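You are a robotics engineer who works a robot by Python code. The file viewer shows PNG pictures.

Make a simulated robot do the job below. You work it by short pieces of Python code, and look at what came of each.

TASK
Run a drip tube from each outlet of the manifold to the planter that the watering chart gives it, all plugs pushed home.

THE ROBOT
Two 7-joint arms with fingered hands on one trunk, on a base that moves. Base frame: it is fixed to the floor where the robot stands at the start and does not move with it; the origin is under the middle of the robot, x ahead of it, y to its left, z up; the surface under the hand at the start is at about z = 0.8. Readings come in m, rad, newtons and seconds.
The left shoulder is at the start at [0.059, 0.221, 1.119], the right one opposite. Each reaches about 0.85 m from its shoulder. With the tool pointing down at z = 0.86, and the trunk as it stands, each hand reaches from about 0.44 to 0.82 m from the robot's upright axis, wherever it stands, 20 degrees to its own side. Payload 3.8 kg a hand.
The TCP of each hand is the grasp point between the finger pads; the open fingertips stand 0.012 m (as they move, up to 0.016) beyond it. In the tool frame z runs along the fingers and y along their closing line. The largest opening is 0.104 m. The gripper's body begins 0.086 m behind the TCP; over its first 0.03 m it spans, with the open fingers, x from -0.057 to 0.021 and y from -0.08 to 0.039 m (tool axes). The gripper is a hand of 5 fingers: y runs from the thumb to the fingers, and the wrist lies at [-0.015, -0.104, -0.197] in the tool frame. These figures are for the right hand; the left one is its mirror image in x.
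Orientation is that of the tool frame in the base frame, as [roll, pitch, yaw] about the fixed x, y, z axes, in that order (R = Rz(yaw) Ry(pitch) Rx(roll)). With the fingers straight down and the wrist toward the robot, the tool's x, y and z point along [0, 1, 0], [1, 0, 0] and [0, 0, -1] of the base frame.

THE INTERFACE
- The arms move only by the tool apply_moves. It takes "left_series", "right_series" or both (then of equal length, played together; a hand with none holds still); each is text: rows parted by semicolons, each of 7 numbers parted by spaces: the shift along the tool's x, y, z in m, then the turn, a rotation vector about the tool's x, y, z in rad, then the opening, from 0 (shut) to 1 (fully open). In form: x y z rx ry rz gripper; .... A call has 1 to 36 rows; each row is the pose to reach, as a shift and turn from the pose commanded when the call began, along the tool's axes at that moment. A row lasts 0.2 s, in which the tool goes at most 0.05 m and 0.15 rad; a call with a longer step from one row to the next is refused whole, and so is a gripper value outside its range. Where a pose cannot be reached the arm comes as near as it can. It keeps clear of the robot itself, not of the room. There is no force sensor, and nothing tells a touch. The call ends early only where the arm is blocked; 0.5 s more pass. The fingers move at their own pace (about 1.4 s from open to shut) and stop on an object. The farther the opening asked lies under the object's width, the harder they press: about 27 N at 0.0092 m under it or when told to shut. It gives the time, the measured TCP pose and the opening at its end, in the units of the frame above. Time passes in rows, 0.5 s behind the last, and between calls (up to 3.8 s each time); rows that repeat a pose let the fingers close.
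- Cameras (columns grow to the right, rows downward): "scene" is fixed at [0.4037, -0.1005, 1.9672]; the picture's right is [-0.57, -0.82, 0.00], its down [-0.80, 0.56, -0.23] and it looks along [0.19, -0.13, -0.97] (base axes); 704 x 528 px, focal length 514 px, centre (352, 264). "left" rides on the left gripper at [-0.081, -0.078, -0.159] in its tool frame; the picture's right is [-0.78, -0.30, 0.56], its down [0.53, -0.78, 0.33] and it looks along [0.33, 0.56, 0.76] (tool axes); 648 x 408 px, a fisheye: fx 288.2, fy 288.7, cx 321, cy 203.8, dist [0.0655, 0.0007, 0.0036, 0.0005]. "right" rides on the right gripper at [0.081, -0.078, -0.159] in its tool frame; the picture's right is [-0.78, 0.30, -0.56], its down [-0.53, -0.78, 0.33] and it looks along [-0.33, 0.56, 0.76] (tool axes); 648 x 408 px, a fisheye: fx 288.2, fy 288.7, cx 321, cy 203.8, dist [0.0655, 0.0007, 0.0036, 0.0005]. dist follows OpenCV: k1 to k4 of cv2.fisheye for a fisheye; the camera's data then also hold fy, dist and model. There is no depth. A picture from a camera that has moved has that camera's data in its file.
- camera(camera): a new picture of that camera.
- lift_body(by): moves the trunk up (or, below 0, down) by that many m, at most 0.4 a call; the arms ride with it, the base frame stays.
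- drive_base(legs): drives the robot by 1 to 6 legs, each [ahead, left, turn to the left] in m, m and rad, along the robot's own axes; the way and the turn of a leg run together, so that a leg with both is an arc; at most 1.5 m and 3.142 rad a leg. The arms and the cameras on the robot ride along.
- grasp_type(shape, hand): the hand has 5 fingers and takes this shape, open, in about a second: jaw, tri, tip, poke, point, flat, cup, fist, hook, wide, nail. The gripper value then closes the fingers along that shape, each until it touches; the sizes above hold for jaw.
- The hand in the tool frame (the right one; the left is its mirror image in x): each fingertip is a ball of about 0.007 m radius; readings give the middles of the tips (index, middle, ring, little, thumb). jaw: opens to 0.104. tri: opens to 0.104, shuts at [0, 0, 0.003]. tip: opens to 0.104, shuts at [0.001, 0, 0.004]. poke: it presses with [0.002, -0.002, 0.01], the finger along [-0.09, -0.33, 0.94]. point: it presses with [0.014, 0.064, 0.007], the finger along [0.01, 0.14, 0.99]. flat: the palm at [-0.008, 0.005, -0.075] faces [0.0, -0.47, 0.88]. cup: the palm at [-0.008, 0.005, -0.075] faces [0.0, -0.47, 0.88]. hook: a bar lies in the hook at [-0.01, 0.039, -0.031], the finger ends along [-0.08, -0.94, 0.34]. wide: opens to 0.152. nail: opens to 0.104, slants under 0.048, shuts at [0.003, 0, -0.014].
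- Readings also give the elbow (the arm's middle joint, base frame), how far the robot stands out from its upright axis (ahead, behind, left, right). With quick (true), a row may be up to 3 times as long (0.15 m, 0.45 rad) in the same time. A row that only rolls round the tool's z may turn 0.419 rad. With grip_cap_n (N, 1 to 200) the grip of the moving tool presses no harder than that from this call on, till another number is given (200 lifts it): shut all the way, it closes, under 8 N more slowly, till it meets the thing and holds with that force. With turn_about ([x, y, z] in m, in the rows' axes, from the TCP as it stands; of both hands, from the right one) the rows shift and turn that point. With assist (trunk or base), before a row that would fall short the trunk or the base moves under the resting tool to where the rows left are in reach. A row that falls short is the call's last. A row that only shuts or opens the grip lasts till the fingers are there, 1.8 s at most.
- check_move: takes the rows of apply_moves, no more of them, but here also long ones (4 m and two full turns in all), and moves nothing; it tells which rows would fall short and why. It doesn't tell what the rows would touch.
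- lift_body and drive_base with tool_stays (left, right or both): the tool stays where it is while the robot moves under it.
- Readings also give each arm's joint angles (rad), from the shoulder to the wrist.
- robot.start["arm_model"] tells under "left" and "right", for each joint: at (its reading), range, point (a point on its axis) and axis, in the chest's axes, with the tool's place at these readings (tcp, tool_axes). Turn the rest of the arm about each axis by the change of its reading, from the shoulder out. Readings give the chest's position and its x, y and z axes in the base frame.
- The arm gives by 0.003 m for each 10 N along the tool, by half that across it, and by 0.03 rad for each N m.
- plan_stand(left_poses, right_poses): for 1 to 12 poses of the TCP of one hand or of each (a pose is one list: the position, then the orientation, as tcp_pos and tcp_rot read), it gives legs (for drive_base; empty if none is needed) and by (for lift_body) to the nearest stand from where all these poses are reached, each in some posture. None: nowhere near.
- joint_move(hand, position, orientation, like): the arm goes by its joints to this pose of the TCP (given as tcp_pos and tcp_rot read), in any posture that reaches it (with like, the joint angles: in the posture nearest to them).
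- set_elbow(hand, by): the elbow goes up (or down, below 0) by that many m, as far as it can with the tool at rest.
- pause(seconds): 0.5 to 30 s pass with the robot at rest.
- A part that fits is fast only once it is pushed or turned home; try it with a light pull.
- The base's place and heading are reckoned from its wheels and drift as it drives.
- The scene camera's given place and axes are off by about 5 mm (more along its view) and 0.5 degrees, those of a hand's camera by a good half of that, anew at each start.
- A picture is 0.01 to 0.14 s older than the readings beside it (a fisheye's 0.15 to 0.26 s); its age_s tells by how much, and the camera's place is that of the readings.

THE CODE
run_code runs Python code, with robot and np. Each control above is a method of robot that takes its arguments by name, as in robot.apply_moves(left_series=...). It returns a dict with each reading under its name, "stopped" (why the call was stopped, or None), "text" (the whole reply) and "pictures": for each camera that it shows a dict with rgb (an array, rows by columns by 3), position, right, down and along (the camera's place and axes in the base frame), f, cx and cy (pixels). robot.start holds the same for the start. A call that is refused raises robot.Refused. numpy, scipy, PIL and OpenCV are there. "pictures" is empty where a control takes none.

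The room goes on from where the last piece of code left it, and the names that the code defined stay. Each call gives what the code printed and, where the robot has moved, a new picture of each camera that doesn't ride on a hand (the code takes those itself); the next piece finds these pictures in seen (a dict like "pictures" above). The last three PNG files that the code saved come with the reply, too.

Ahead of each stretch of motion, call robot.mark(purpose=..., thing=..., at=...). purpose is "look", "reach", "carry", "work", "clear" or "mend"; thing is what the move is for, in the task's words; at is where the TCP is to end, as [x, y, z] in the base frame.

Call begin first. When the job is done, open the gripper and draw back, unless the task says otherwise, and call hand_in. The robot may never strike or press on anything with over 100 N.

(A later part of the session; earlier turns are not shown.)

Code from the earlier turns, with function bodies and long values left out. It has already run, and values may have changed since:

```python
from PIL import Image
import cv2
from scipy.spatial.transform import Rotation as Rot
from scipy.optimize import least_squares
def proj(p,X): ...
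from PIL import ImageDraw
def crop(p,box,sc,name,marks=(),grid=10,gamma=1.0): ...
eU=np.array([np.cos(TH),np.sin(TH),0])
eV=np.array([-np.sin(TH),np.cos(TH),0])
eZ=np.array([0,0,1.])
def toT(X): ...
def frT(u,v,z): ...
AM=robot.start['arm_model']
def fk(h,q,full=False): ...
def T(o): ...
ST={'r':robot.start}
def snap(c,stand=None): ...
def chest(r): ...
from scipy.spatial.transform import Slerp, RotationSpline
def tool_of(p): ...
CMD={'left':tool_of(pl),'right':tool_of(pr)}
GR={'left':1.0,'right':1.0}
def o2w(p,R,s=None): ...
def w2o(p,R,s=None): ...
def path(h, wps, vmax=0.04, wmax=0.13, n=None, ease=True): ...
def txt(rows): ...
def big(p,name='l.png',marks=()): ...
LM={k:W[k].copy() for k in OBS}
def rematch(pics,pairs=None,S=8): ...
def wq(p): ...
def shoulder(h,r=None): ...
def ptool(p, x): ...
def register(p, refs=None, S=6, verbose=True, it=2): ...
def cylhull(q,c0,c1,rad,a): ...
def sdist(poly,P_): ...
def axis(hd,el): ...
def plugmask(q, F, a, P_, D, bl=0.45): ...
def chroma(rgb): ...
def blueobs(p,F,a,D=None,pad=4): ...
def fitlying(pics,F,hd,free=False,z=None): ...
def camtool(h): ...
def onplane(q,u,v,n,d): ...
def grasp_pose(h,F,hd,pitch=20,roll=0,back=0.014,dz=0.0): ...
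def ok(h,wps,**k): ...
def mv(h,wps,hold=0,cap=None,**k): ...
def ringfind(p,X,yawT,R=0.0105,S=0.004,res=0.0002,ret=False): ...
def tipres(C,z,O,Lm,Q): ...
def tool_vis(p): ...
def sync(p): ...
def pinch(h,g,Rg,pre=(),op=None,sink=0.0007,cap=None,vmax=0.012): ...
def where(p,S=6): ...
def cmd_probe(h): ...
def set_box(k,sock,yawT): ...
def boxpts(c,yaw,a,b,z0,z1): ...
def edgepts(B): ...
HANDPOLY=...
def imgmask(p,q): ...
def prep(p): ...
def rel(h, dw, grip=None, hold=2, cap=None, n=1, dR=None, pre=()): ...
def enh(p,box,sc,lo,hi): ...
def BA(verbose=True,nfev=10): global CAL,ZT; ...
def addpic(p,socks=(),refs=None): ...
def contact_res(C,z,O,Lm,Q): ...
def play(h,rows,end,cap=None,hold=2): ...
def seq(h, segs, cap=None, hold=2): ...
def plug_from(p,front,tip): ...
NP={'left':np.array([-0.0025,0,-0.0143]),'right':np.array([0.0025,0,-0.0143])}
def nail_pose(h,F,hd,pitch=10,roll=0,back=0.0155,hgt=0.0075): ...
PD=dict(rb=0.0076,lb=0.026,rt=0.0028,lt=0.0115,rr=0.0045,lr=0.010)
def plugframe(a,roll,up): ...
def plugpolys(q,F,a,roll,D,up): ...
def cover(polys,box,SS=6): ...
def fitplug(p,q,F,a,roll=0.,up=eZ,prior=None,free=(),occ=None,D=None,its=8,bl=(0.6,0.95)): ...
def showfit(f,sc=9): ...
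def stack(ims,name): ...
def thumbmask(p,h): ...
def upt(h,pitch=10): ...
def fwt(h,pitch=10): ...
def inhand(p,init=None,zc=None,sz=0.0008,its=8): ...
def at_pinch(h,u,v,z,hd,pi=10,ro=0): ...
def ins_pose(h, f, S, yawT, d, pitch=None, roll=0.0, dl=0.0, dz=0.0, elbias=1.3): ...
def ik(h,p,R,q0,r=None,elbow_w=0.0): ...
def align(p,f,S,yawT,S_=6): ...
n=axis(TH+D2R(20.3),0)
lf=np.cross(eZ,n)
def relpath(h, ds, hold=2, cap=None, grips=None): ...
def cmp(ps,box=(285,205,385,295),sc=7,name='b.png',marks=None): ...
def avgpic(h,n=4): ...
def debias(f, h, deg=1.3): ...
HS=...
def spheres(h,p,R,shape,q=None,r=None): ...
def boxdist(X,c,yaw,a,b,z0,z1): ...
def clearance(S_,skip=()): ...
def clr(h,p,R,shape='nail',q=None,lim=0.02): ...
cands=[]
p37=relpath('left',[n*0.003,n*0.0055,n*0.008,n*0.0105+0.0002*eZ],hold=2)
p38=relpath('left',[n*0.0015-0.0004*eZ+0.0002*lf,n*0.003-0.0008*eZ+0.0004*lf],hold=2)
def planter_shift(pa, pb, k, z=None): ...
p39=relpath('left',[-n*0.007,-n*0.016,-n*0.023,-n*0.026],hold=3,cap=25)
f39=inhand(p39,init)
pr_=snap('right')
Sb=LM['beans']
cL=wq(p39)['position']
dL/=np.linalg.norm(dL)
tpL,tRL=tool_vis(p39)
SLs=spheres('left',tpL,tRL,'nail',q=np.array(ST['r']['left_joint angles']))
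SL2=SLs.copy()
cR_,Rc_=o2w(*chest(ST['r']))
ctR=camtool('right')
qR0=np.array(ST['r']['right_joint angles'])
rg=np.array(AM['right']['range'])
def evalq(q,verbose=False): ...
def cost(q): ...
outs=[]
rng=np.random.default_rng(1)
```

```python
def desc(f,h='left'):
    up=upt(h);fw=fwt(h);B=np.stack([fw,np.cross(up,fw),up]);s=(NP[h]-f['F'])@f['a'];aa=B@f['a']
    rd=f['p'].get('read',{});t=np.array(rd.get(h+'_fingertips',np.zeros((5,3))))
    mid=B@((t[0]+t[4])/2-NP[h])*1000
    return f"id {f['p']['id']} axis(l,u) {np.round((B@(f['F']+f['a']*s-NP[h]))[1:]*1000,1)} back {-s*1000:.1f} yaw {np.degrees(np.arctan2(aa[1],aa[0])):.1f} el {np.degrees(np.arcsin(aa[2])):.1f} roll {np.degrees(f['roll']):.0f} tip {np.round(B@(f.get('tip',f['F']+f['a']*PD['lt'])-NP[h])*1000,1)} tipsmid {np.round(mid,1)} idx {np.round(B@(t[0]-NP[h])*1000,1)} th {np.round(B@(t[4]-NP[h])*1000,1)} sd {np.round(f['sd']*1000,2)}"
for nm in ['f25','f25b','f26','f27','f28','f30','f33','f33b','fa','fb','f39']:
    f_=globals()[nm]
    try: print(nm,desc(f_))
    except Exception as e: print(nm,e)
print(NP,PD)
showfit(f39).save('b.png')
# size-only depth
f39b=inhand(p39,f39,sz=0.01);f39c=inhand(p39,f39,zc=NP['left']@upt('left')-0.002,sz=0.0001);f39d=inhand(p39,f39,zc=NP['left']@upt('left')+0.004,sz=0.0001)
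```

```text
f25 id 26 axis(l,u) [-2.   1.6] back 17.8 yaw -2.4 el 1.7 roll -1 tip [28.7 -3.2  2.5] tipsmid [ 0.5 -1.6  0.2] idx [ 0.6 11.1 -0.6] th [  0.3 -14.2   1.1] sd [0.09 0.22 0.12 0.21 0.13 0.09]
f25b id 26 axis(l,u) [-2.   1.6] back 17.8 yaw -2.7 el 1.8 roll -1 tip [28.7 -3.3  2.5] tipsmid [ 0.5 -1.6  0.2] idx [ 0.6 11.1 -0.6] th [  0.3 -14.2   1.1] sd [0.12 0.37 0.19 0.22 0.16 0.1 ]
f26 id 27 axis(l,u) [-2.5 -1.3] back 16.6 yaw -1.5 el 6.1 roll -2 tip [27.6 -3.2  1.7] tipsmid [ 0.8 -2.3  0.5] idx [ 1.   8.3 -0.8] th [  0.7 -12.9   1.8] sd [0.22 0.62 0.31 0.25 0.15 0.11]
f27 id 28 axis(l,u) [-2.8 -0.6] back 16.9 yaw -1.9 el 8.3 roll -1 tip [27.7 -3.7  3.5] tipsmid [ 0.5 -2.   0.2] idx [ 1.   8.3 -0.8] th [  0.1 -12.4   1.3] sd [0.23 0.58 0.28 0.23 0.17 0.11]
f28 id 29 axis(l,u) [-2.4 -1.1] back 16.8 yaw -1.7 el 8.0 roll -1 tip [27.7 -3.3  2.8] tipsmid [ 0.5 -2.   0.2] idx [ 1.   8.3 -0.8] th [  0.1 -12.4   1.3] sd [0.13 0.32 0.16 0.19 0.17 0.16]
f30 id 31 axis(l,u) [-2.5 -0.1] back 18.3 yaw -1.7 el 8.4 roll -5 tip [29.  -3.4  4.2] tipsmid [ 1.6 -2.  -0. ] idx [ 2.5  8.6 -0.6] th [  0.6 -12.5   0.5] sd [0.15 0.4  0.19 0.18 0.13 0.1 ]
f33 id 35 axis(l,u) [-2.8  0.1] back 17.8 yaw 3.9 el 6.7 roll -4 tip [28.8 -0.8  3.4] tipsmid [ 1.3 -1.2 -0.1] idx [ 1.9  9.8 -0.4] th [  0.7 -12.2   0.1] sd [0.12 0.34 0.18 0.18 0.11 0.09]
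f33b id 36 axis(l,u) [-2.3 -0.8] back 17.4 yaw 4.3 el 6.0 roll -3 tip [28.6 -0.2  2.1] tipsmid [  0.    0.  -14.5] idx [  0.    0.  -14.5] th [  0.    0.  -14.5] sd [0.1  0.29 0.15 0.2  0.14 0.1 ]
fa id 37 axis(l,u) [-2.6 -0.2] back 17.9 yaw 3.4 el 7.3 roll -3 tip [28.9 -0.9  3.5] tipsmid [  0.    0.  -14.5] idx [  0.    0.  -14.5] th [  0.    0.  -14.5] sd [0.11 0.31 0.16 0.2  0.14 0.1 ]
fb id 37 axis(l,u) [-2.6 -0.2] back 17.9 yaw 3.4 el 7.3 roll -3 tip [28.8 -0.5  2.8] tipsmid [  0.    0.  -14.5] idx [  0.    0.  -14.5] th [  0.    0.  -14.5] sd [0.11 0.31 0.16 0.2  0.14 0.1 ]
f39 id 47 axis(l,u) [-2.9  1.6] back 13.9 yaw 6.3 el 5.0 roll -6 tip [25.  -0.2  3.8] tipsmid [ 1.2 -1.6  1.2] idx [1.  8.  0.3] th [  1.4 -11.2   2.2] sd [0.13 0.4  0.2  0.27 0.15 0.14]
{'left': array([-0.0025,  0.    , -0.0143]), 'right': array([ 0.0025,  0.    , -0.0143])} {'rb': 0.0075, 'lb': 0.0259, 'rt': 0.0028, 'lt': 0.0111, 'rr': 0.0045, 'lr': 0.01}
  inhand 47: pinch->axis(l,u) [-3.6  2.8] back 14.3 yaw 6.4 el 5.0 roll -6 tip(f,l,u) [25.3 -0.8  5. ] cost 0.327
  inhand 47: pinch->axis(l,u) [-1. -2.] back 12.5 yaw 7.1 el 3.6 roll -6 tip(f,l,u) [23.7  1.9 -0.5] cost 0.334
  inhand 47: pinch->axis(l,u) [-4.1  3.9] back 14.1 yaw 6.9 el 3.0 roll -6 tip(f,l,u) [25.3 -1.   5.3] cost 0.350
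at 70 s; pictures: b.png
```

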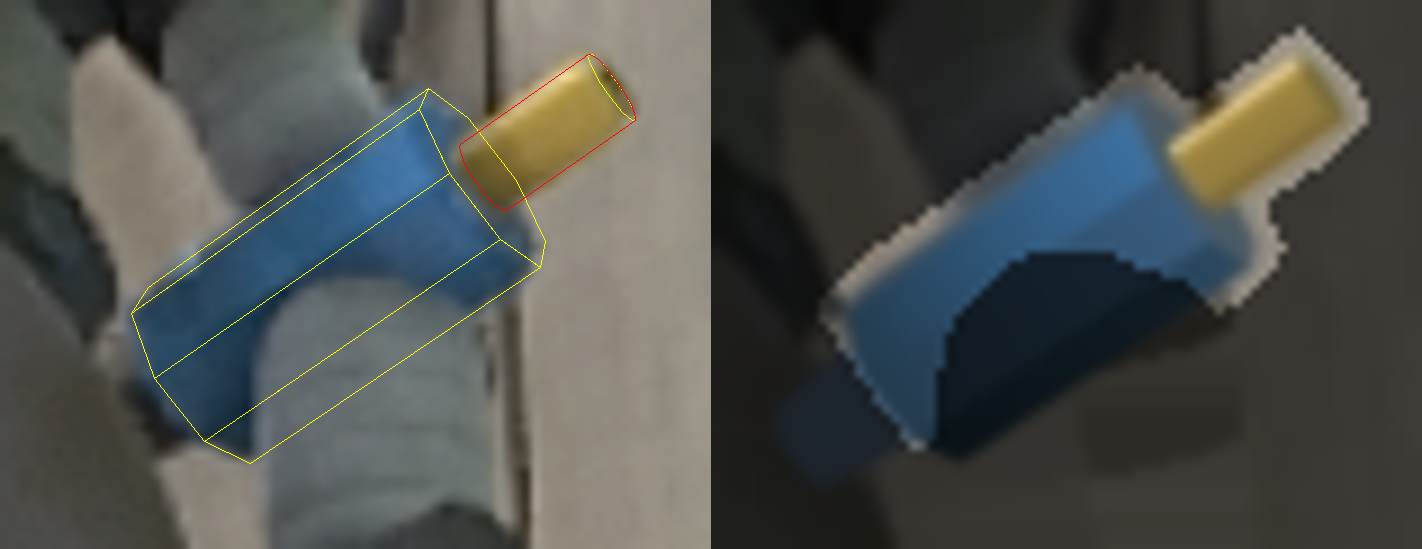

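```python
h='left';B_=np.stack([fwt(h),np.cross(upt(h),fwt(h)),upt(h)])
fc=inhand(p39,f39,zc=NP[h]@upt(h)+0.0004,sz=0.0002)
e=align(p39,fc,Sb,20.3)
sync(p39)
P1,R1=ins_pose(h,fc,Sb,20.3,0.004,elbias=0.5)
print(toT(P1),clr(h,P1+n*0.0155,R1))
robot.mark(purpose='carry',thing='plug of the drip tube to the beans planter',at=[float(x) for x in P1])
cp,cR=CMD[h]
print('shift',toT(P1-o2w(cp,cR)[0])*1000)
```

```text
inhand 47: pinch->axis(l,u) [-2.3  0.5] back 13.5 yaw 6.5 el 4.7 roll -6 tip(f,l,u) [24.6  0.5  2.5] cost 0.329
reg 47 n 118 dp [-0.92 -0.5  -0.14  0.69 -0.38  1.02] sd [0.31 0.36 0.23 1.65 1.11 1.03]
  pin end (fwd,left,up) mm [-22.06   0.43   1.5 ] yaw 3.0 el 1.7 | hand off cmd [-0.41 -1.06  0.17] [-0.4  1.7 -2. ]
[0.567  0.383  0.8509] {'beans': (-10.0, 11), 'beans_plant': (13.5, 11)}
shift [16.4141  7.0703 -0.9923]
at 70 s; pictures: none, as the robot has not moved
```

```python
def overlay(p,shape='nail',box=(180,100,400,340),sc=5,extra=()):
    h=p['cam'];im=crop(p,box,sc,None,grid=20,gamma=0.75);d=ImageDraw.Draw(im);q=camtool(h)
    S_=spheres(h,np.zeros(3),np.eye(3),shape)
    for i,s in enumerate(S_[:17]):
        uv=proj(q,s[:3]);r=s[3]/np.linalg.norm(s[:3]-q['position'])*288*sc;X,Y=(uv-box[:2]+0.5)*sc
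        d.ellipse([X-r,Y-r,X+r,Y+r],outline=(255,255,0));d.text((X,Y),str(i),fill=(255,255,0))
    for L in extra:
        uv=(proj(wq(p),L)-box[:2]+0.5)*sc;d.line([tuple(x) for x in uv],fill=(255,0,0))
    return im
t_=np.linspace(-0.07,0.07,15)[:,None]
rimtop=Sb-n*0.0045+lf*t_;rimtop[:,2]=0.929;rimbot=rimtop.copy();rimbot[:,2]=0.915
overlay(p38,extra=[rimtop,rimbot]).save('b.png')
tp,tR=tool_vis(p38);print(clr('left',tp,tR),'pinch to face',(Sb-tp-tR@NP['left'])@n)
tp,tR=tool_vis(p37);print(clr('left',tp,tR),'pinch to face',(Sb-tp-tR@NP['left'])@n)
```

```text
{'beans': (4.6, 11), 'beans_plant': (17.1, 20)} pinch to face 0.025297990966842376
{'beans': (6.5, 11), 'beans_plant': (17.4, 20)} pinch to face 0.02731856756810592
at 70 s; pictures: b.png
```

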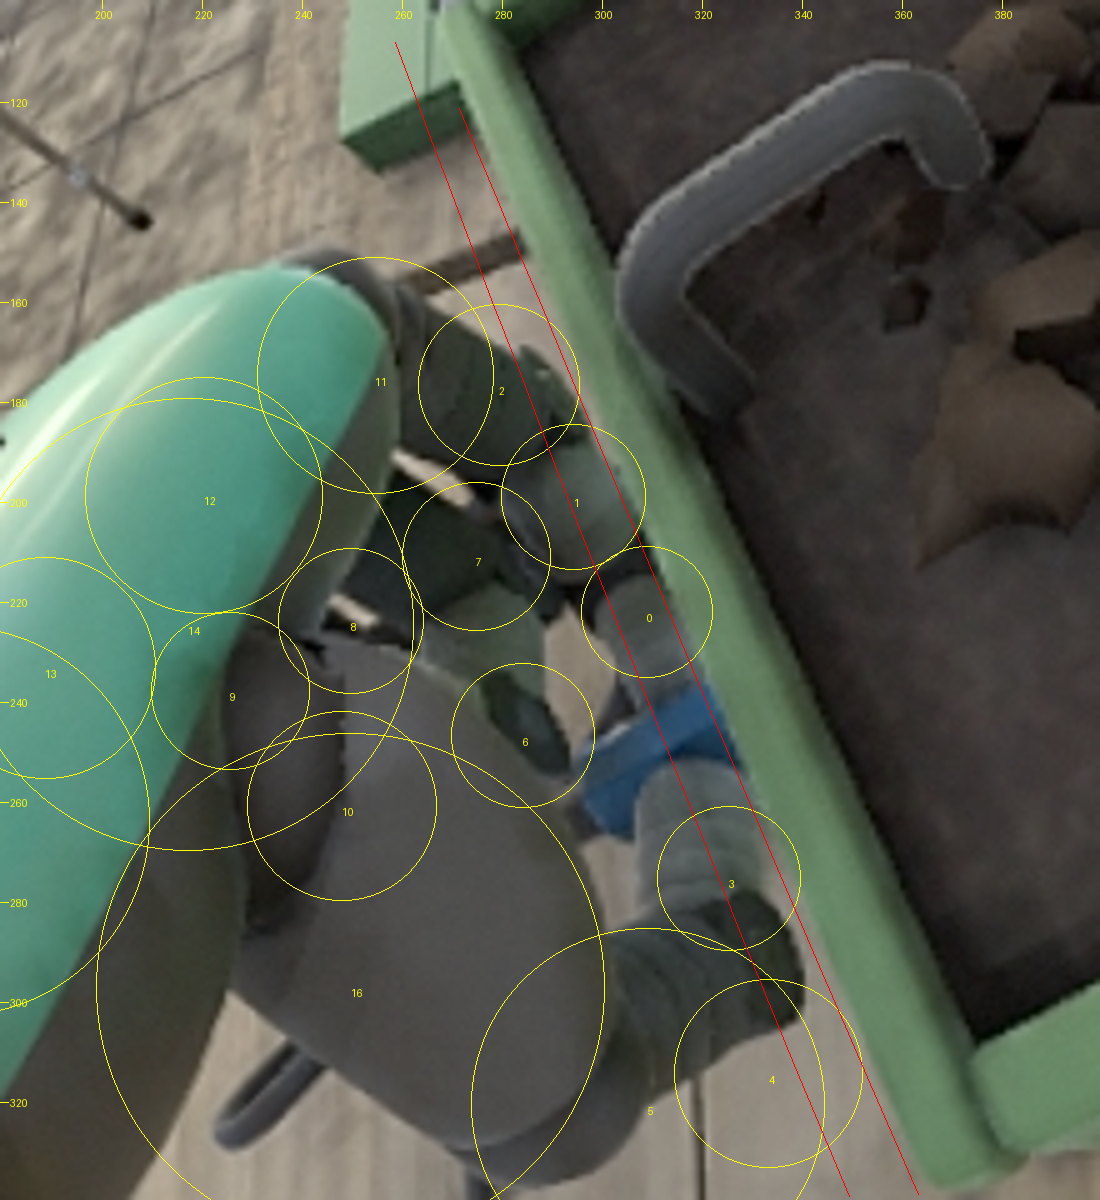

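```python
HS['body'][0]=[0.008,0.026,-0.072,0.011]
p40=mv(h,[(P1,R1,0)],hold=3,vmax=0.007)
e=align(p40,fc,Sb,20.3)
cmp([p39,p40],(280,205,370,295),6)
```

```text
pic 49 rows 7 t 71.1 stopped None tcpT [0.57   0.383  0.8515] err(tool,mm) [-2.97 -0.73 -0.26] mrad [ 1.7 -2.6  1.3] gap 0.0048
  q [0.717, 1.1, -1.129, 1.831, 0.792, -1.881, 2.806] elbowT [0.3614 0.5224 1.1425] chest [0.1281, 0.0673, 1.2593] tips [-0.0035, 0.008, -0.0144] [-0.0043, -0.0112, -0.0162]
reg 49 n 112 dp [-1.23  0.5   0.78 -0.15 -0.54 -0.55] sd [0.34 0.41 0.27 1.89 1.28 1.22]
  pin end (fwd,left,up) mm [-2.7  -0.47  0.43] yaw -0.1 el 0.7 | hand off cmd [ 1.34 -0.48  0.37] [-1.6 -2.3 -0.7]
at 71 s; pictures: scene, b.png
```

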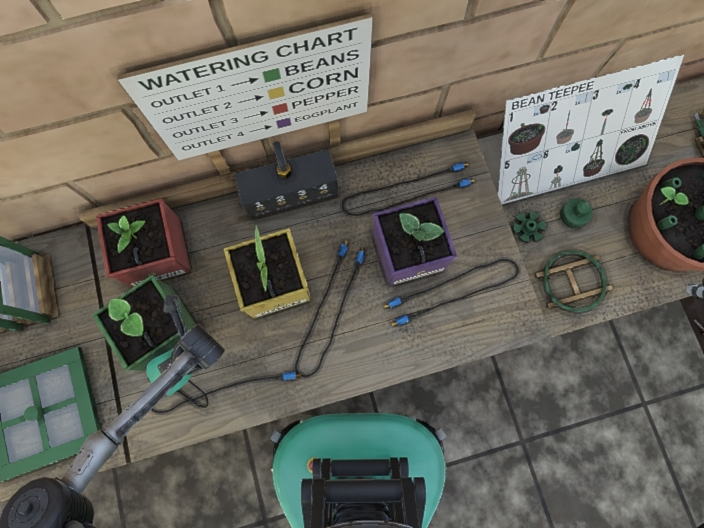

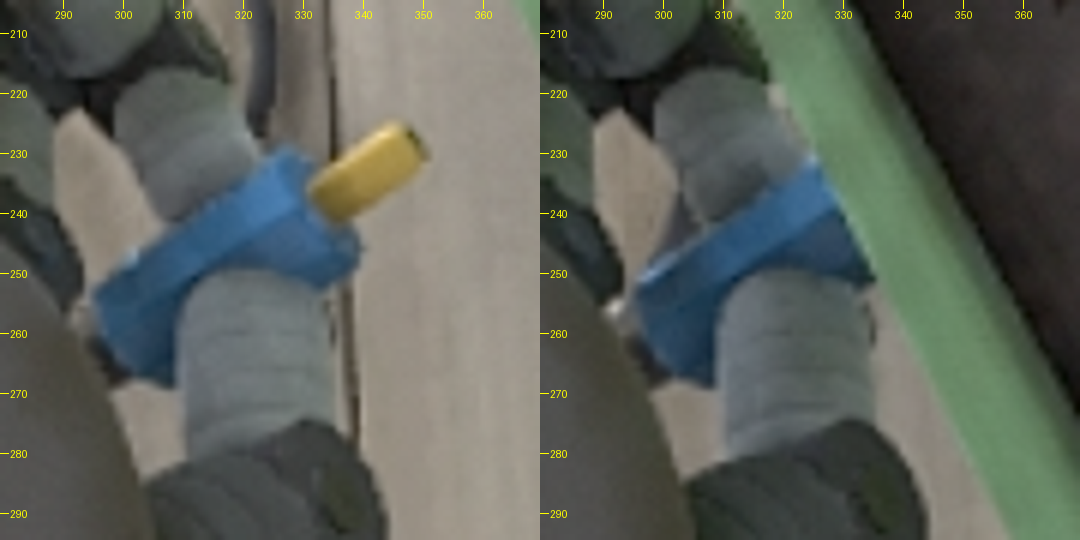

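```python
robot.mark(purpose='work',thing='push the plug home in the beans planter',at=[float(x) for x in P1+n*0.012])
c=lf*0.0005-eZ*0.0004
p41=relpath(h,[c+n*x for x in (0.001,0.003,0.005,0.007,0.009,0.011)],hold=3)
e=align(p41,fc,Sb,20.3)
print(planter_shift(p40,p41,'beans'))
cmp([p40,p41],(270,195,360,285),6)
```

```text
pic 50 rows 9 t 73.0 stopped None gap 0.0045 tips [-0.0035, 0.008, -0.0144] [-0.0006, -0.0097, -0.0156] []
  q [0.719, 1.098, -1.129, 1.806, 0.789, -1.869, 2.786] elbowT [0.3615 0.5226 1.1436]
reg 50 n 101 dp [-1.26 -1.11  0.2   0.93 -2.95 -0.14] sd [0.34 0.4  0.27 1.89 1.25 1.25]
  pin end (fwd,left,up) mm [ 1.81  2.38 -1.5 ] yaw -0.1 el 0.6 | hand off cmd [-5.16  1.9  -1.14] [-0.9 -1.7 -1.2]
(np.float64(-0.8), np.float64(0.0), 0.92)
at 73 s; pictures: scene, b.png
```

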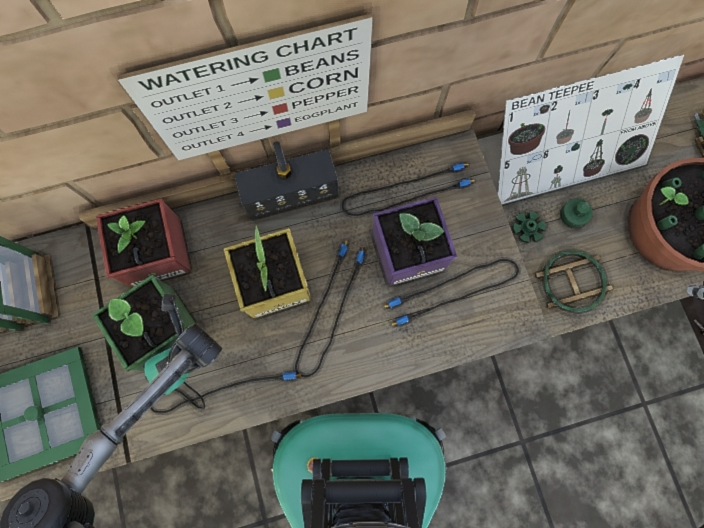

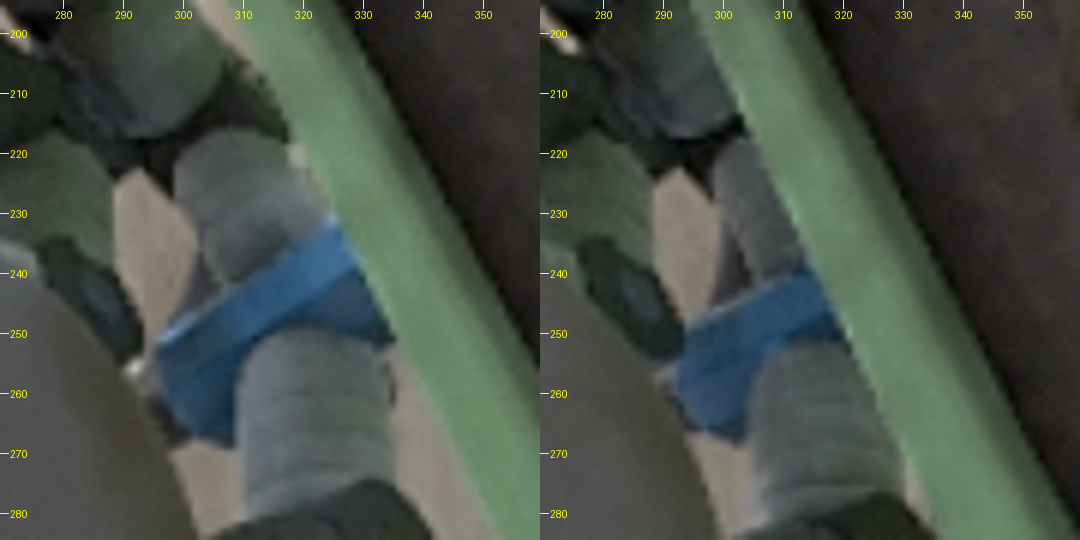

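```python
qg=[q for c_,q in outs if abs(c_-13.36)<0.02][0];eg=evalq(qg)
Pg,Rg_=eg['p'],eg['R']
p0,R0=o2w(*CMD['right'])
mid=frT(0.45,-0.10,1.06);Rm=Slerp([0,1],Rot.from_matrix([R0,Rg_]))(0.58).as_matrix()
wps=[(mid,Rm,0.6),(Pg,Rg_,0.3)]
rows,(PP,RR)=path('right',wps);print(len(rows))
print(robot.check_move(right_series=txt(rows))['text'][:600])
q=qR0.copy()
for p_,R_ in zip(PP,RR):
    pw,Rw=o2w(p_,R_);q,er=ik('right',pw,Rw,q);print(toT(pw),np.round(q,2),round(er,3),clr('right',pw,Rw,'jaw',q,lim=0.05))
```

```text
22
right hand would fall short: row 16, 17, 18, 19, 20, 21, 22 (row 16: joint 1, 2 at its end (1 is at the shoulder); short by 0.034 m and 0.07 rad; another posture of the arm reaches the last pose; with assist the robot looks for a place from which the rows are in reach)
right fingertips at the last pose, as now bent (base frame): [[0.512, 0.014, 0.841], [0.495, 0.012, 0.841], [0.479, 0.004, 0.841], [0.468, -0.017, 0.844], [0.509, 0.014, 0.959]]
[ 0.3708 -0.4235  1.2533] [ 0.57  1.27  0.3   1.91  1.36 -1.89  0.29] 0.0 {}
[ 0.3789 -0.3986  1.2384] [ 0.63  1.28  0.17  1.95  1.38 -1.89  0.4 ] 0.0 {}
[ 0.387  -0.3727  1.223 ] [ 0.73  1.24  0.03  1.97  1.38 -1.93  0.51] 0.0 {}
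[ 0.3951 -0.346   1.207 ] [ 0.8   1.18 -0.08  1.99  1.37 -1.98  0.62] 0.0 {}
[ 0.403  -0.3185  1.1906] [ 0.86  1.13 -0.19  2.01  1.38 -2.01  0.73] 0.0 {}
[ 0.4107 -0.2903  1.1738] [ 0.91  1.09 -0.31  2.01  1.4  -2.01  0.85] 0.0 {}
[ 0.4181 -0.2616  1.1566] [ 0.95  1.04 -0.41  2.01  1.42 -2.01  0.96] 0.0 {}
[ 0.4252 -0.2324  1.1392] [ 0.97  0.98 -0.49  2.    1.43 -2.01  1.06] 0.0 {}
[ 0.4317 -0.2028  1.1215] [ 0.97  0.92 -0.55  1.98  1.44 -2.01  1.16] 0.0 {}
[ 0.4378 -0.173   1.1037] [ 0.96  0.84 -0.6   1.95  1.44 -2.    1.25] 0.0 {}
[ 0.4433 -0.1431  1.0858] [ 0.94  0.77 -0.65  1.92  1.44 -1.99  1.33] 0.0 {}
[ 0.4481 -0.1131  1.0678] [ 0.92  0.7  -0.69  1.88  1.44 -1.97  1.4 ] 0.0 {}
[ 0.4523 -0.0831  1.0499] [ 0.9   0.63 -0.72  1.83  1.43 -1.95  1.46] 0.0 {}
[ 0.4564 -0.0533  1.0321] [ 0.88  0.56 -0.76  1.78  1.43 -1.91  1.51] 0.0 {}
[ 0.4602 -0.0238  1.0143] [ 0.85  0.49 -0.79  1.72  1.42 -1.88  1.55] 0.0 {}
[0.4637 0.0054 0.9969] [ 0.82  0.43 -0.81  1.66  1.42 -1.84  1.58] 0.0 {}
[0.4669 0.0341 0.9796] [ 0.8   0.36 -0.84  1.58  1.41 -1.8   1.6 ] 0.0 {}
[0.4697 0.0622 0.9627] [ 0.78  0.29 -0.86  1.5   1.41 -1.75  1.61] 0.0 {}
[0.4721 0.0896 0.9463] [ 0.76  0.22 -0.88  1.42  1.41 -1.71  1.61] 0.0 {}
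[0.4741 0.1162 0.9303] [ 0.74  0.16 -0.89  1.32  1.42 -1.67  1.61] 0.0 {}
[0.4756 0.142  0.9148] [ 0.72  0.09 -0.9   1.22  1.42 -1.63  1.59] 0.0 {'corn_plant': (44.4, 16), 'table': (41.9, 1)}
[0.4767 0.1666 0.9   ] [ 0.71  0.01 -0.9   1.1   1.43 -1.59  1.56] 0.0 {'corn': (26.8, 16), 'corn_plant': (26.8, 16), 'table': (27.6, 1)}
at 73 s; pictures: scene
```

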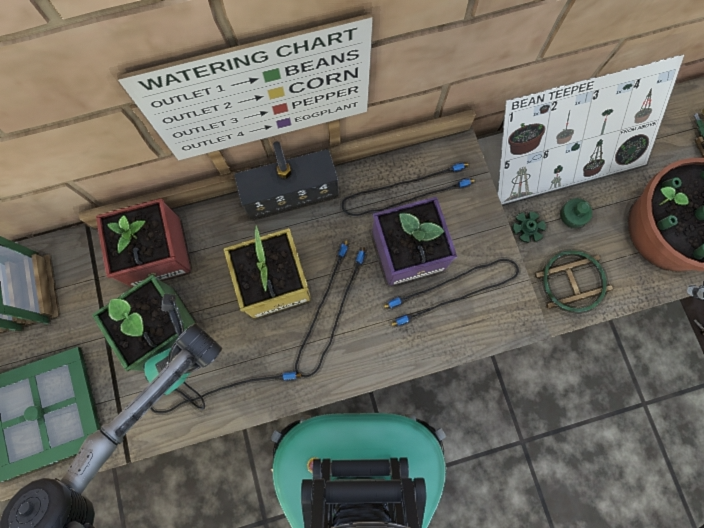

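```python
def jpath(h,q0,q1,k=5,bump=None,r=None):
    c,Rc=o2w(*chest(r or ST['r']));out=[]
    for t in np.arange(1,k+1)/k:
        q=q0+(q1-q0)*t+(0 if bump is None else bump*np.sin(np.pi*t));P_,R_=fk(h,q);out.append((c+Rc@P_,Rc@R_,q))
    return out
qg2,_=ik('right',Pg,Rg_,np.array([0.71,0.01,-0.9,1.1,1.43,-1.59,1.56]))
for nm,q1 in (('a',qg),('b',qg2)):
  for bump in (None,np.array([0,0,-0.3,0,0,0,0]),np.array([0.2,0,-0.3,0,0,0.2,0]),np.array([0.,0.2,-0.5,-0.2,0,0.2,0])):
    jp=jpath('right',qR0,q1,5,bump);wps=[(a,b,1-0.7*(i+1)/5) for i,(a,b,c) in enumerate(jp)];wps[-1]=(Pg,Rg_,0.3)
    rows,_=path('right',wps)
    print(nm,bump,len(rows),robot.check_move(right_series=txt(rows))['text'].split('\n')[0][:200]);print('   ',[np.round(toT(a),2).tolist() for a,b,c in jp],[clr('right',a,b,'jaw',c,lim=0.04) for a,b,c in jp])
```

```text
a None 25 every row is in reach
    [[0.43, -0.41, 1.15], [0.48, -0.31, 1.03], [0.52, -0.17, 0.95], [0.51, -0.0, 0.9], [0.47, 0.17, 0.9]] [{}, {}, {'egg': (35.0, 4)}, {'egg_plant': (20.5, 16), 'table': (26.5, 1)}, {'corn': (27.9, 16), 'corn_plant': (26.3, 16), 'table': (28.5, 1)}]
a [ 0.   0.  -0.3  0.   0.   0.   0. ] 25 every row is in reach
    [[0.43, -0.38, 1.09], [0.46, -0.25, 0.96], [0.47, -0.1, 0.89], [0.48, 0.03, 0.88], [0.47, 0.17, 0.9]] [{}, {}, {'table': (20.1, 1)}, {'egg_plant': (30.3, 15), 'table': (3.0, 1)}, {'corn': (27.9, 16), 'corn_plant': (26.3, 16), 'table': (28.5, 1)}]
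a [ 0.2  0.  -0.3  0.   0.   0.2  0. ] 25 every row is in reach
    [[0.47, -0.38, 1.15], [0.55, -0.26, 1.06], [0.57, -0.11, 0.98], [0.54, 0.03, 0.92], [0.47, 0.17, 0.9]] [{}, {}, {'egg': (0.1, 0), 'egg_plant': (-14.0, 4)}, {'egg_plant': (37.1, 13)}, {'corn': (27.9, 16), 'corn_plant': (26.3, 16), 'table': (28.5, 1)}]
a [ 0.   0.2 -0.5 -0.2  0.   0.2  0. ] 30 every row is in reach
    [[0.43, -0.42, 1.06], [0.44, -0.34, 0.89], [0.44, -0.2, 0.79], [0.46, -0.01, 0.8], [0.47, 0.17, 0.9]] [{}, {'table': (23.2, 1)}, {'egg': (19.1, 16), 'egg_plant': (35.4, 16), 'table': (-75.5, 1)}, {'egg': (-9.9, 16), 'egg_plant': (9.4, 16), 'table': (-70.3, 0)}, {'corn': (27.9, 16), 'corn_plant': (26.3, 16), 'table': (28.5, 1)}]
b None 25 every row is in reach
    [[0.44, -0.39, 1.15], [0.5, -0.28, 1.05], [0.53, -0.14, 0.98], [0.52, 0.02, 0.93], [0.48, 0.17, 0.9]] [{}, {}, {'egg': (24.1, 4), 'egg_plant': (37.0, 4)}, {'egg_plant': (37.7, 15)}, {'corn': (26.8, 16), 'corn_plant': (26.8, 16), 'table': (27.6, 1)}]
b [ 0.   0.  -0.3  0.   0.   0.   0. ] 24 every row is in reach
    [[0.44, -0.36, 1.1], [0.47, -0.23, 0.97], [0.47, -0.08, 0.91], [0.48, 0.05, 0.89], [0.48, 0.17, 0.9]] [{}, {}, {'table': (30.3, 1)}, {'egg_plant': (28.5, 15), 'table': (11.3, 1)}, {'corn': (26.8, 16), 'corn_plant': (26.8, 16), 'table': (27.6, 1)}]
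b [ 0.2  0.  -0.3  0.   0.   0.2  0. ] 25 every row is in reach
    [[0.48, -0.37, 1.16], [0.55, -0.23, 1.07], [0.57, -0.09, 0.99], [0.54, 0.04, 0.93], [0.48, 0.17, 0.9]] [{}, {}, {'egg': (6.6, 1), 'egg_plant': (-10.1, 4)}, {}, {'corn': (26.8, 16), 'corn_plant': (26.8, 16), 'table': (27.6, 1)}]
b [ 0.   0.2 -0.5 -0.2  0.   0.2  0. ] 29 every row is in reach
    [[0.43, -0.41, 1.07], [0.44, -0.32, 0.89], [0.44, -0.2, 0.8], [0.47, -0.02, 0.8], [0.48, 0.17, 0.9]] [{}, {'table': (26.2, 1)}, {'egg': (22.3, 16), 'egg_plant': (39.7, 16), 'table': (-70.9, 1)}, {'egg': (-23.8, 16), 'egg_plant': (-3.9, 16), 'table': (-67.1, 1)}, {'corn': (26.8, 16), 'corn_plant': (26.8, 16), 'table': (27.6, 1)}]
at 73 s; pictures: scene
```

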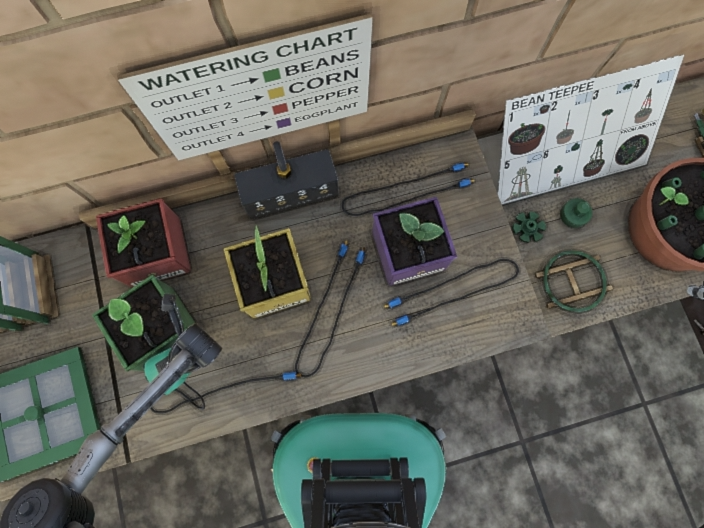

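```python
jp=jpath('right',qR0,qg2,5);pts_=[(0.44,-0.39,1.15),(0.485,-0.28,1.06),(0.50,-0.14,0.99),(0.495,0.02,0.94)]
wps=[(frT(*pts_[i]),jp[i][1],1-0.7*(i+1)/5) for i in range(4)]+[(Pg,Rg_,0.3)]
rows,(PP,RR)=path('right',wps);rows=rows+[rows[-1]]*3
q=qR0.copy();mn=1
for p_,R_ in zip(PP,RR):
    pw,Rw=o2w(p_,R_);q,er=ik('right',pw,Rw,q);mn=min(mn,min(v.min() for v in clearance(spheres('right',pw,Rw,'jaw',q)).values()))
print(len(rows),mn)
def both(rowsL,rowsR,endL,endR,cap=None):
    N=max(len(rowsL),len(rowsR));rowsL=list(rowsL)+[rowsL[-1]]*(N-len(rowsL));rowsR=list(rowsR)+[rowsR[-1]]*(N-len(rowsR))
    kw=dict(left_series=txt(rowsL),right_series=txt(rowsR));t=robot.check_move(**kw)['text']
    if 'fall short' in t: raise RuntimeError(t[:500])
    if cap: kw['grip_cap_n']=cap
    r=robot.apply_moves(**kw);ST['r']=r;CMD['left']=endL;CMD['right']=endR;GR['left']=float(rowsL[-1][6]);GR['right']=float(rowsR[-1][6])
    pl_,pr_=snap('left'),snap('right');pl_['read']=r;pr_['read']=r
    print('pics',pl_['id'],pr_['id'],'t',r['t'],'stopped',r['stopped'],[l for l in r['text'].split('\n') if l.split(':')[0] not in r]);print(' qR',r['right_joint angles'],'qL',r['left_joint angles'])
    return pl_,pr_
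assert mn>0.02
p0,R0=CMD['left'];Q=w2o(np.zeros(3),np.eye(3))[1]
rl=[np.r_[R0.T@Q@(-n*x),0,0,0,0] for x in (0.0025,0.005)]
robot.mark(purpose='look',thing='pin and socket of the beans planter, from the side',at=[float(x) for x in Pg])
p42,r42=both(rl,rows,(p0-Q@n*0.005,R0),(PP[-1],RR[-1]))
big(r42,'r.png');uv=proj(wq(r42),Sb);print(uv)
x,y=int(uv[0]),int(uv[1]);crop(r42,(x-40,y-40,x+40,y+40),12,'b.png',marks=[uv],grid=10,gamma=0.7)
```

```text
27 0.02679252329750768
pics 51 52 t 79.1 stopped None []
 qR [0.716, 0.017, -0.915, 1.105, 1.433, -1.58, 1.567] qL [0.717, 1.094, -1.129, 1.812, 0.787, -1.873, 2.793]
[ 85.6984 150.3124]
at 79 s; pictures: scene, r.png, b.png
```

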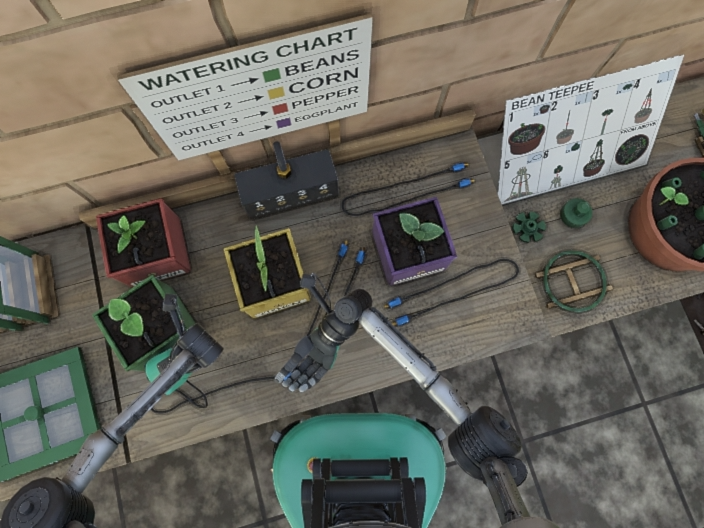

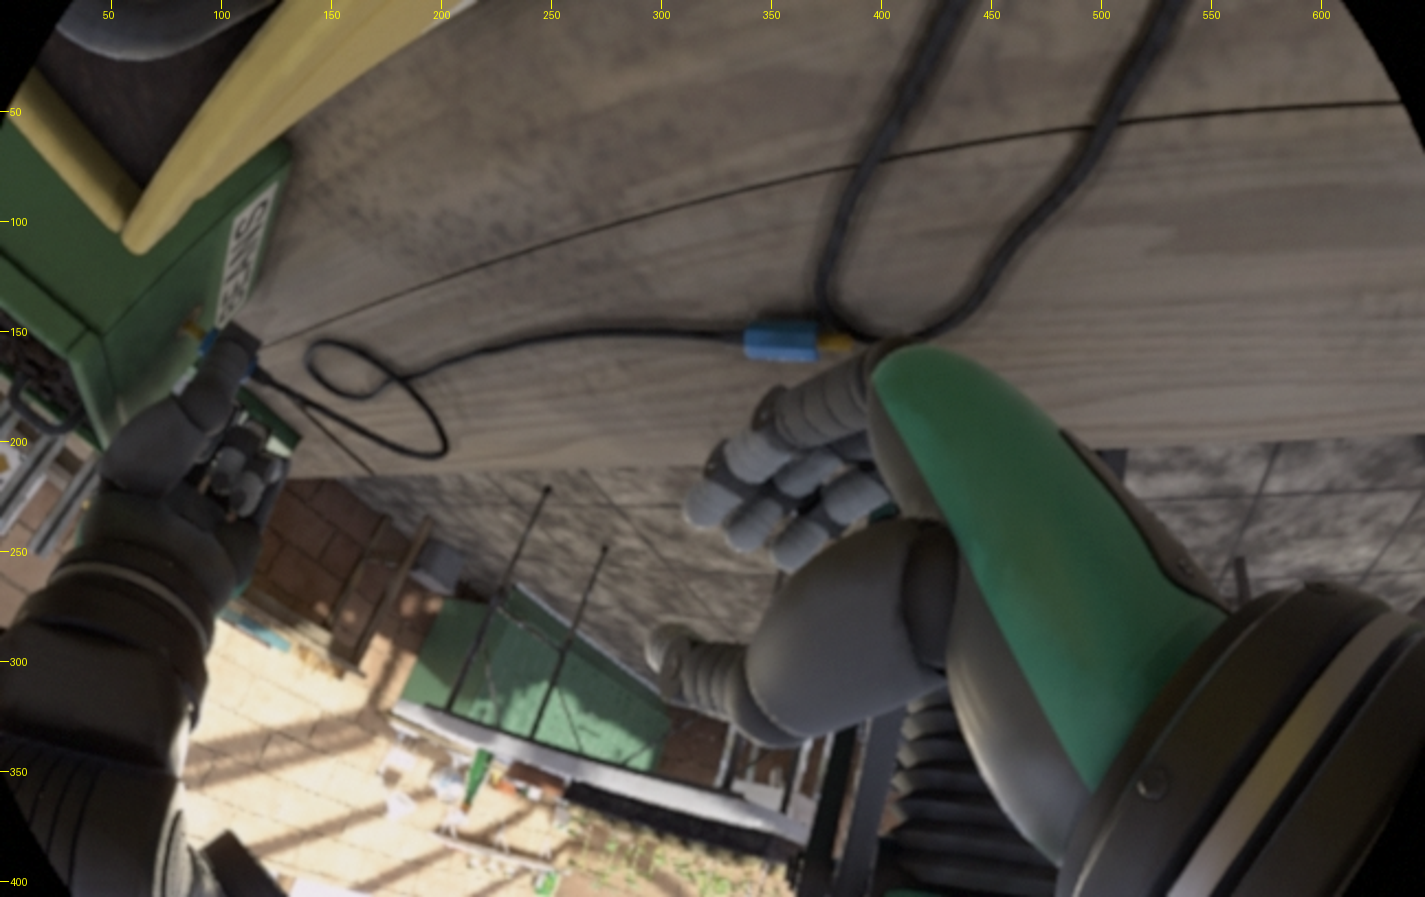

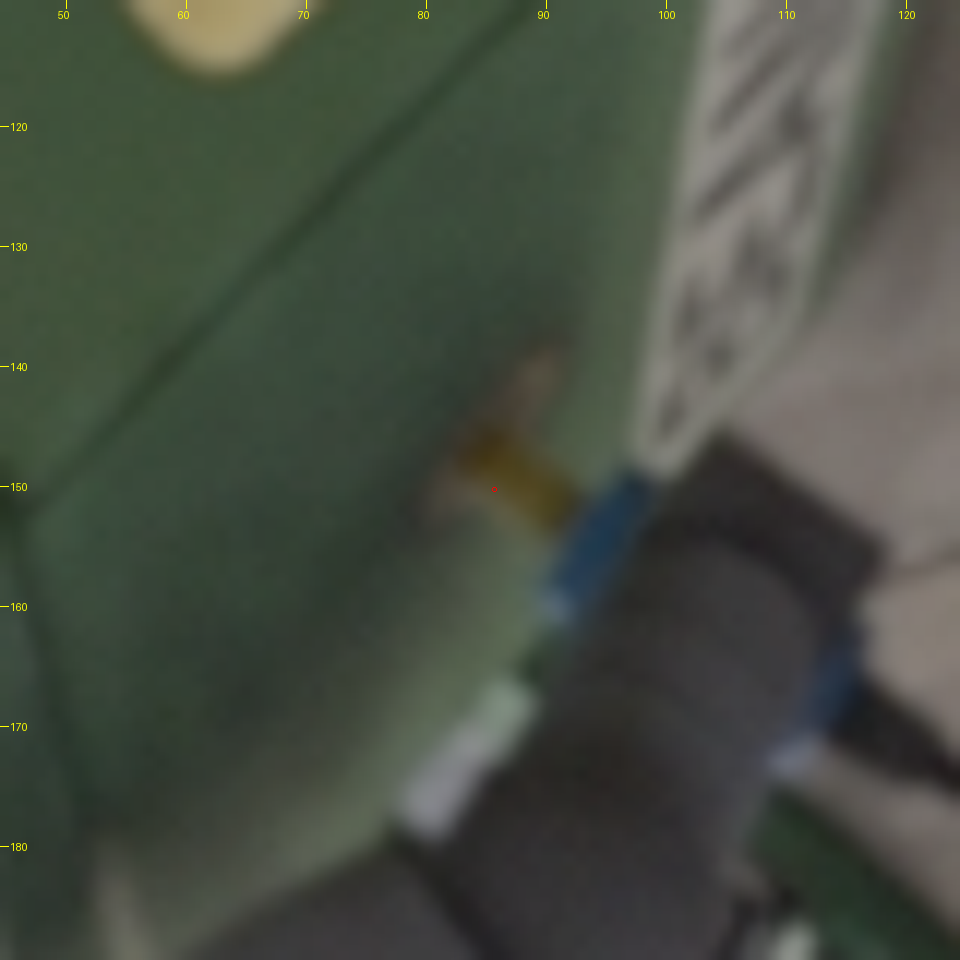

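```python
def avgf(h,k=12):
    p=snap(h);acc=p['rgb'].astype(np.float32)
    for i in range(k-1): acc+=robot.camera(camera=h)['pictures'][h]['rgb']
    p['f32']=acc/k;p['rgb']=np.round(p['f32']).astype(np.uint8);return p
ra=avgf('right',16);register(ra)
def rect(p,X,half=0.02,res=0.00005,gam=0.7,gain=1.5,name=None,curves=()):
    q=wq(p);d=X-q['position'];d/=np.linalg.norm(d);e1=np.cross(d,eZ);e1/=np.linalg.norm(e1);e2=np.cross(d,e1)
    t=np.arange(-half,half,res);G=X+t[None,:,None]*e1+t[:,None,None]*e2;uv=proj(q,G).astype(np.float32)
    im=cv2.remap(p.get('f32',p['rgb'].astype(np.float32)),uv[...,0],uv[...,1],cv2.INTER_CUBIC)
    o=Image.fromarray((((im/255*gain).clip(0,1))**gam*255).astype(np.uint8));dr=ImageDraw.Draw(o)
    for C_,col in curves:
        V=C_-q['position'];V=V/(V@d)[:,None]*np.linalg.norm(X-q['position']);dr.line([((v@e1+half)/res,(v@e2+half)/res) for v in V],fill=col)
    if name:o.save(name)
    return o
def circ(c,a,r,k=33):
    e1=np.cross(eZ,a);e1/=np.linalg.norm(e1);e2=np.cross(a,e1);t=np.linspace(0,2*np.pi,k)[:,None];return c+r*(np.cos(t)*e1+np.sin(t)*e2)
a=rect(ra,Sb-n*0.004,gain=2.2,gam=0.9);b=rect(ra,Sb-n*0.004,gain=2.2,gam=0.9,curves=[(circ(Sb,n,0.0083),(255,0,0)),(circ(Sb,n,0.0035),(255,0,0))])
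o=Image.new('RGB',(1600,800));o.paste(a,(0,0));o.paste(b,(800,0));o.save('b.png')
```

```text
reg 53 n 278 dp [-2.57  3.    4.16 -1.34 -1.86 -0.49] sd [0.21 0.2  0.1  0.83 0.68 0.43]
at 79 s; pictures: b.png
```

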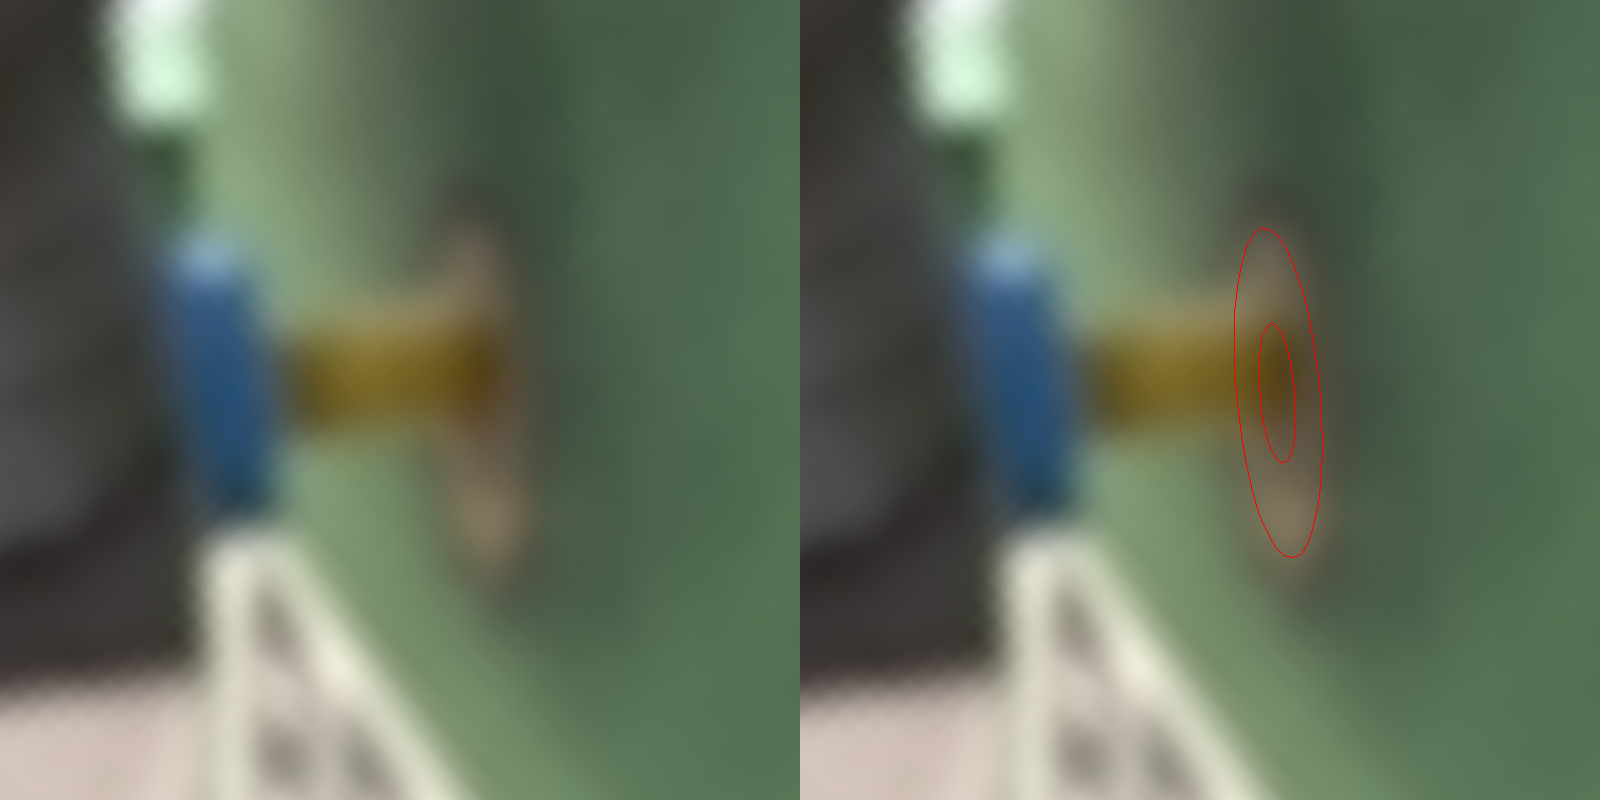

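```python
la=avgf('left',6);e=align(la,fc,Sb,20.3)
print(p42['read']['left_fingertips'])
cmp([p39,p40,la],(280,210,350,280),7)
```

```text
reg 54 n 102 dp [-0.94 -0.44 -0.19  0.92 -0.61  1.16] sd [0.35 0.41 0.28 1.9  1.3  1.25]
  pin end (fwd,left,up) mm [ 0.39  0.36 -1.55] yaw -0.1 el 0.7 | hand off cmd [-1.57 -0.12 -1.22] [-1.1 -2.6 -1.4]
[[-0.0035, 0.008, -0.0144], [0.0083, -0.0015, -0.0596], [0.0257, -0.0039, -0.0658], [0.0371, -0.0062, -0.0708], [-0.0026, -0.0107, -0.0159]]
at 79 s; pictures: b.png
```

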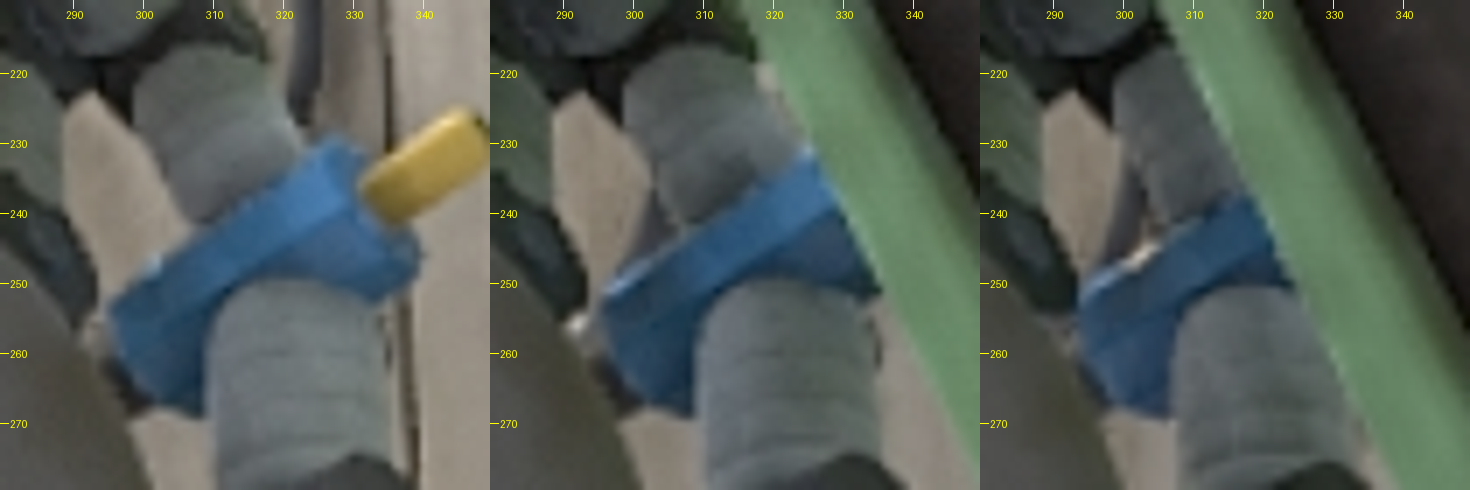

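```python
robot.mark(purpose='mend',thing='plug of the drip tube for the beans planter',at=[float(x) for x in CMD['left'][0]-n*0.02])
p43=relpath('left',[-n*0.005,-n*0.012,-n*0.018,-n*0.020],hold=3)
lb=avgf('left',8);rb=avgf('right',16);register(lb);register(rb)
f43=inhand(lb,f39b,sz=0.01);f43p=inhand(lb,fc,zc=NP[h]@upt(h)+0.0004,sz=0.0002)
tp,tR=tool_vis(lb)
def pinc(f,tp,tR,col): return [(circ(tp+tR@f['tip'],tR@f['a'],0.0028),col),(circ(tp+tR@f['F'],tR@f['a'],0.0072),col)]
a=rect(rb,Sb-n*0.015,half=0.025,res=0.0000625,gain=2.2,gam=0.9);b=rect(rb,Sb-n*0.015,half=0.025,res=0.0000625,gain=2.2,gam=0.9,curves=[(circ(Sb,n,0.0083),(255,0,0)),(circ(Sb,n,0.0035),(255,0,0))]+pinc(f43,tp,tR,(255,255,0))+pinc(f43p,tp,tR,(255,0,255)))
o=Image.new('RGB',(1600,800));o.paste(a,(0,0));o.paste(b,(800,0));o.save('b.png');showfit(f43).save('c.png')
```

```text
pic 55 rows 7 t 80.6 stopped None gap 0.005 tips [-0.0035, 0.008, -0.0144] [-0.0027, -0.0114, -0.0157] []
  q [0.691, 1.112, -1.126, 1.88, 0.792, -1.892, 2.845] elbowT [0.358  0.5225 1.1422]
reg 56 n 118 dp [-2.01  0.39  0.84  0.25 -1.72  0.43] sd [0.31 0.41 0.26 1.86 1.18 1.15]
reg 57 n 272 dp [-2.02  1.32  5.52  0.34 -1.56 -0.73] sd [0.22 0.21 0.1  0.85 0.7  0.44]
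  inhand 56: pinch->axis(l,u) [-1.7 -0.4] back 12.3 yaw 1.8 el 6.7 roll -8 tip(f,l,u) [23.4 -1.   2.3] cost 0.334
  inhand 56: pinch->axis(l,u) [-2.   0.5] back 12.7 yaw 1.2 el 6.6 roll -7 tip(f,l,u) [23.6 -1.5  3.2] cost 0.341
at 81 s; pictures: scene, b.png, c.png
```

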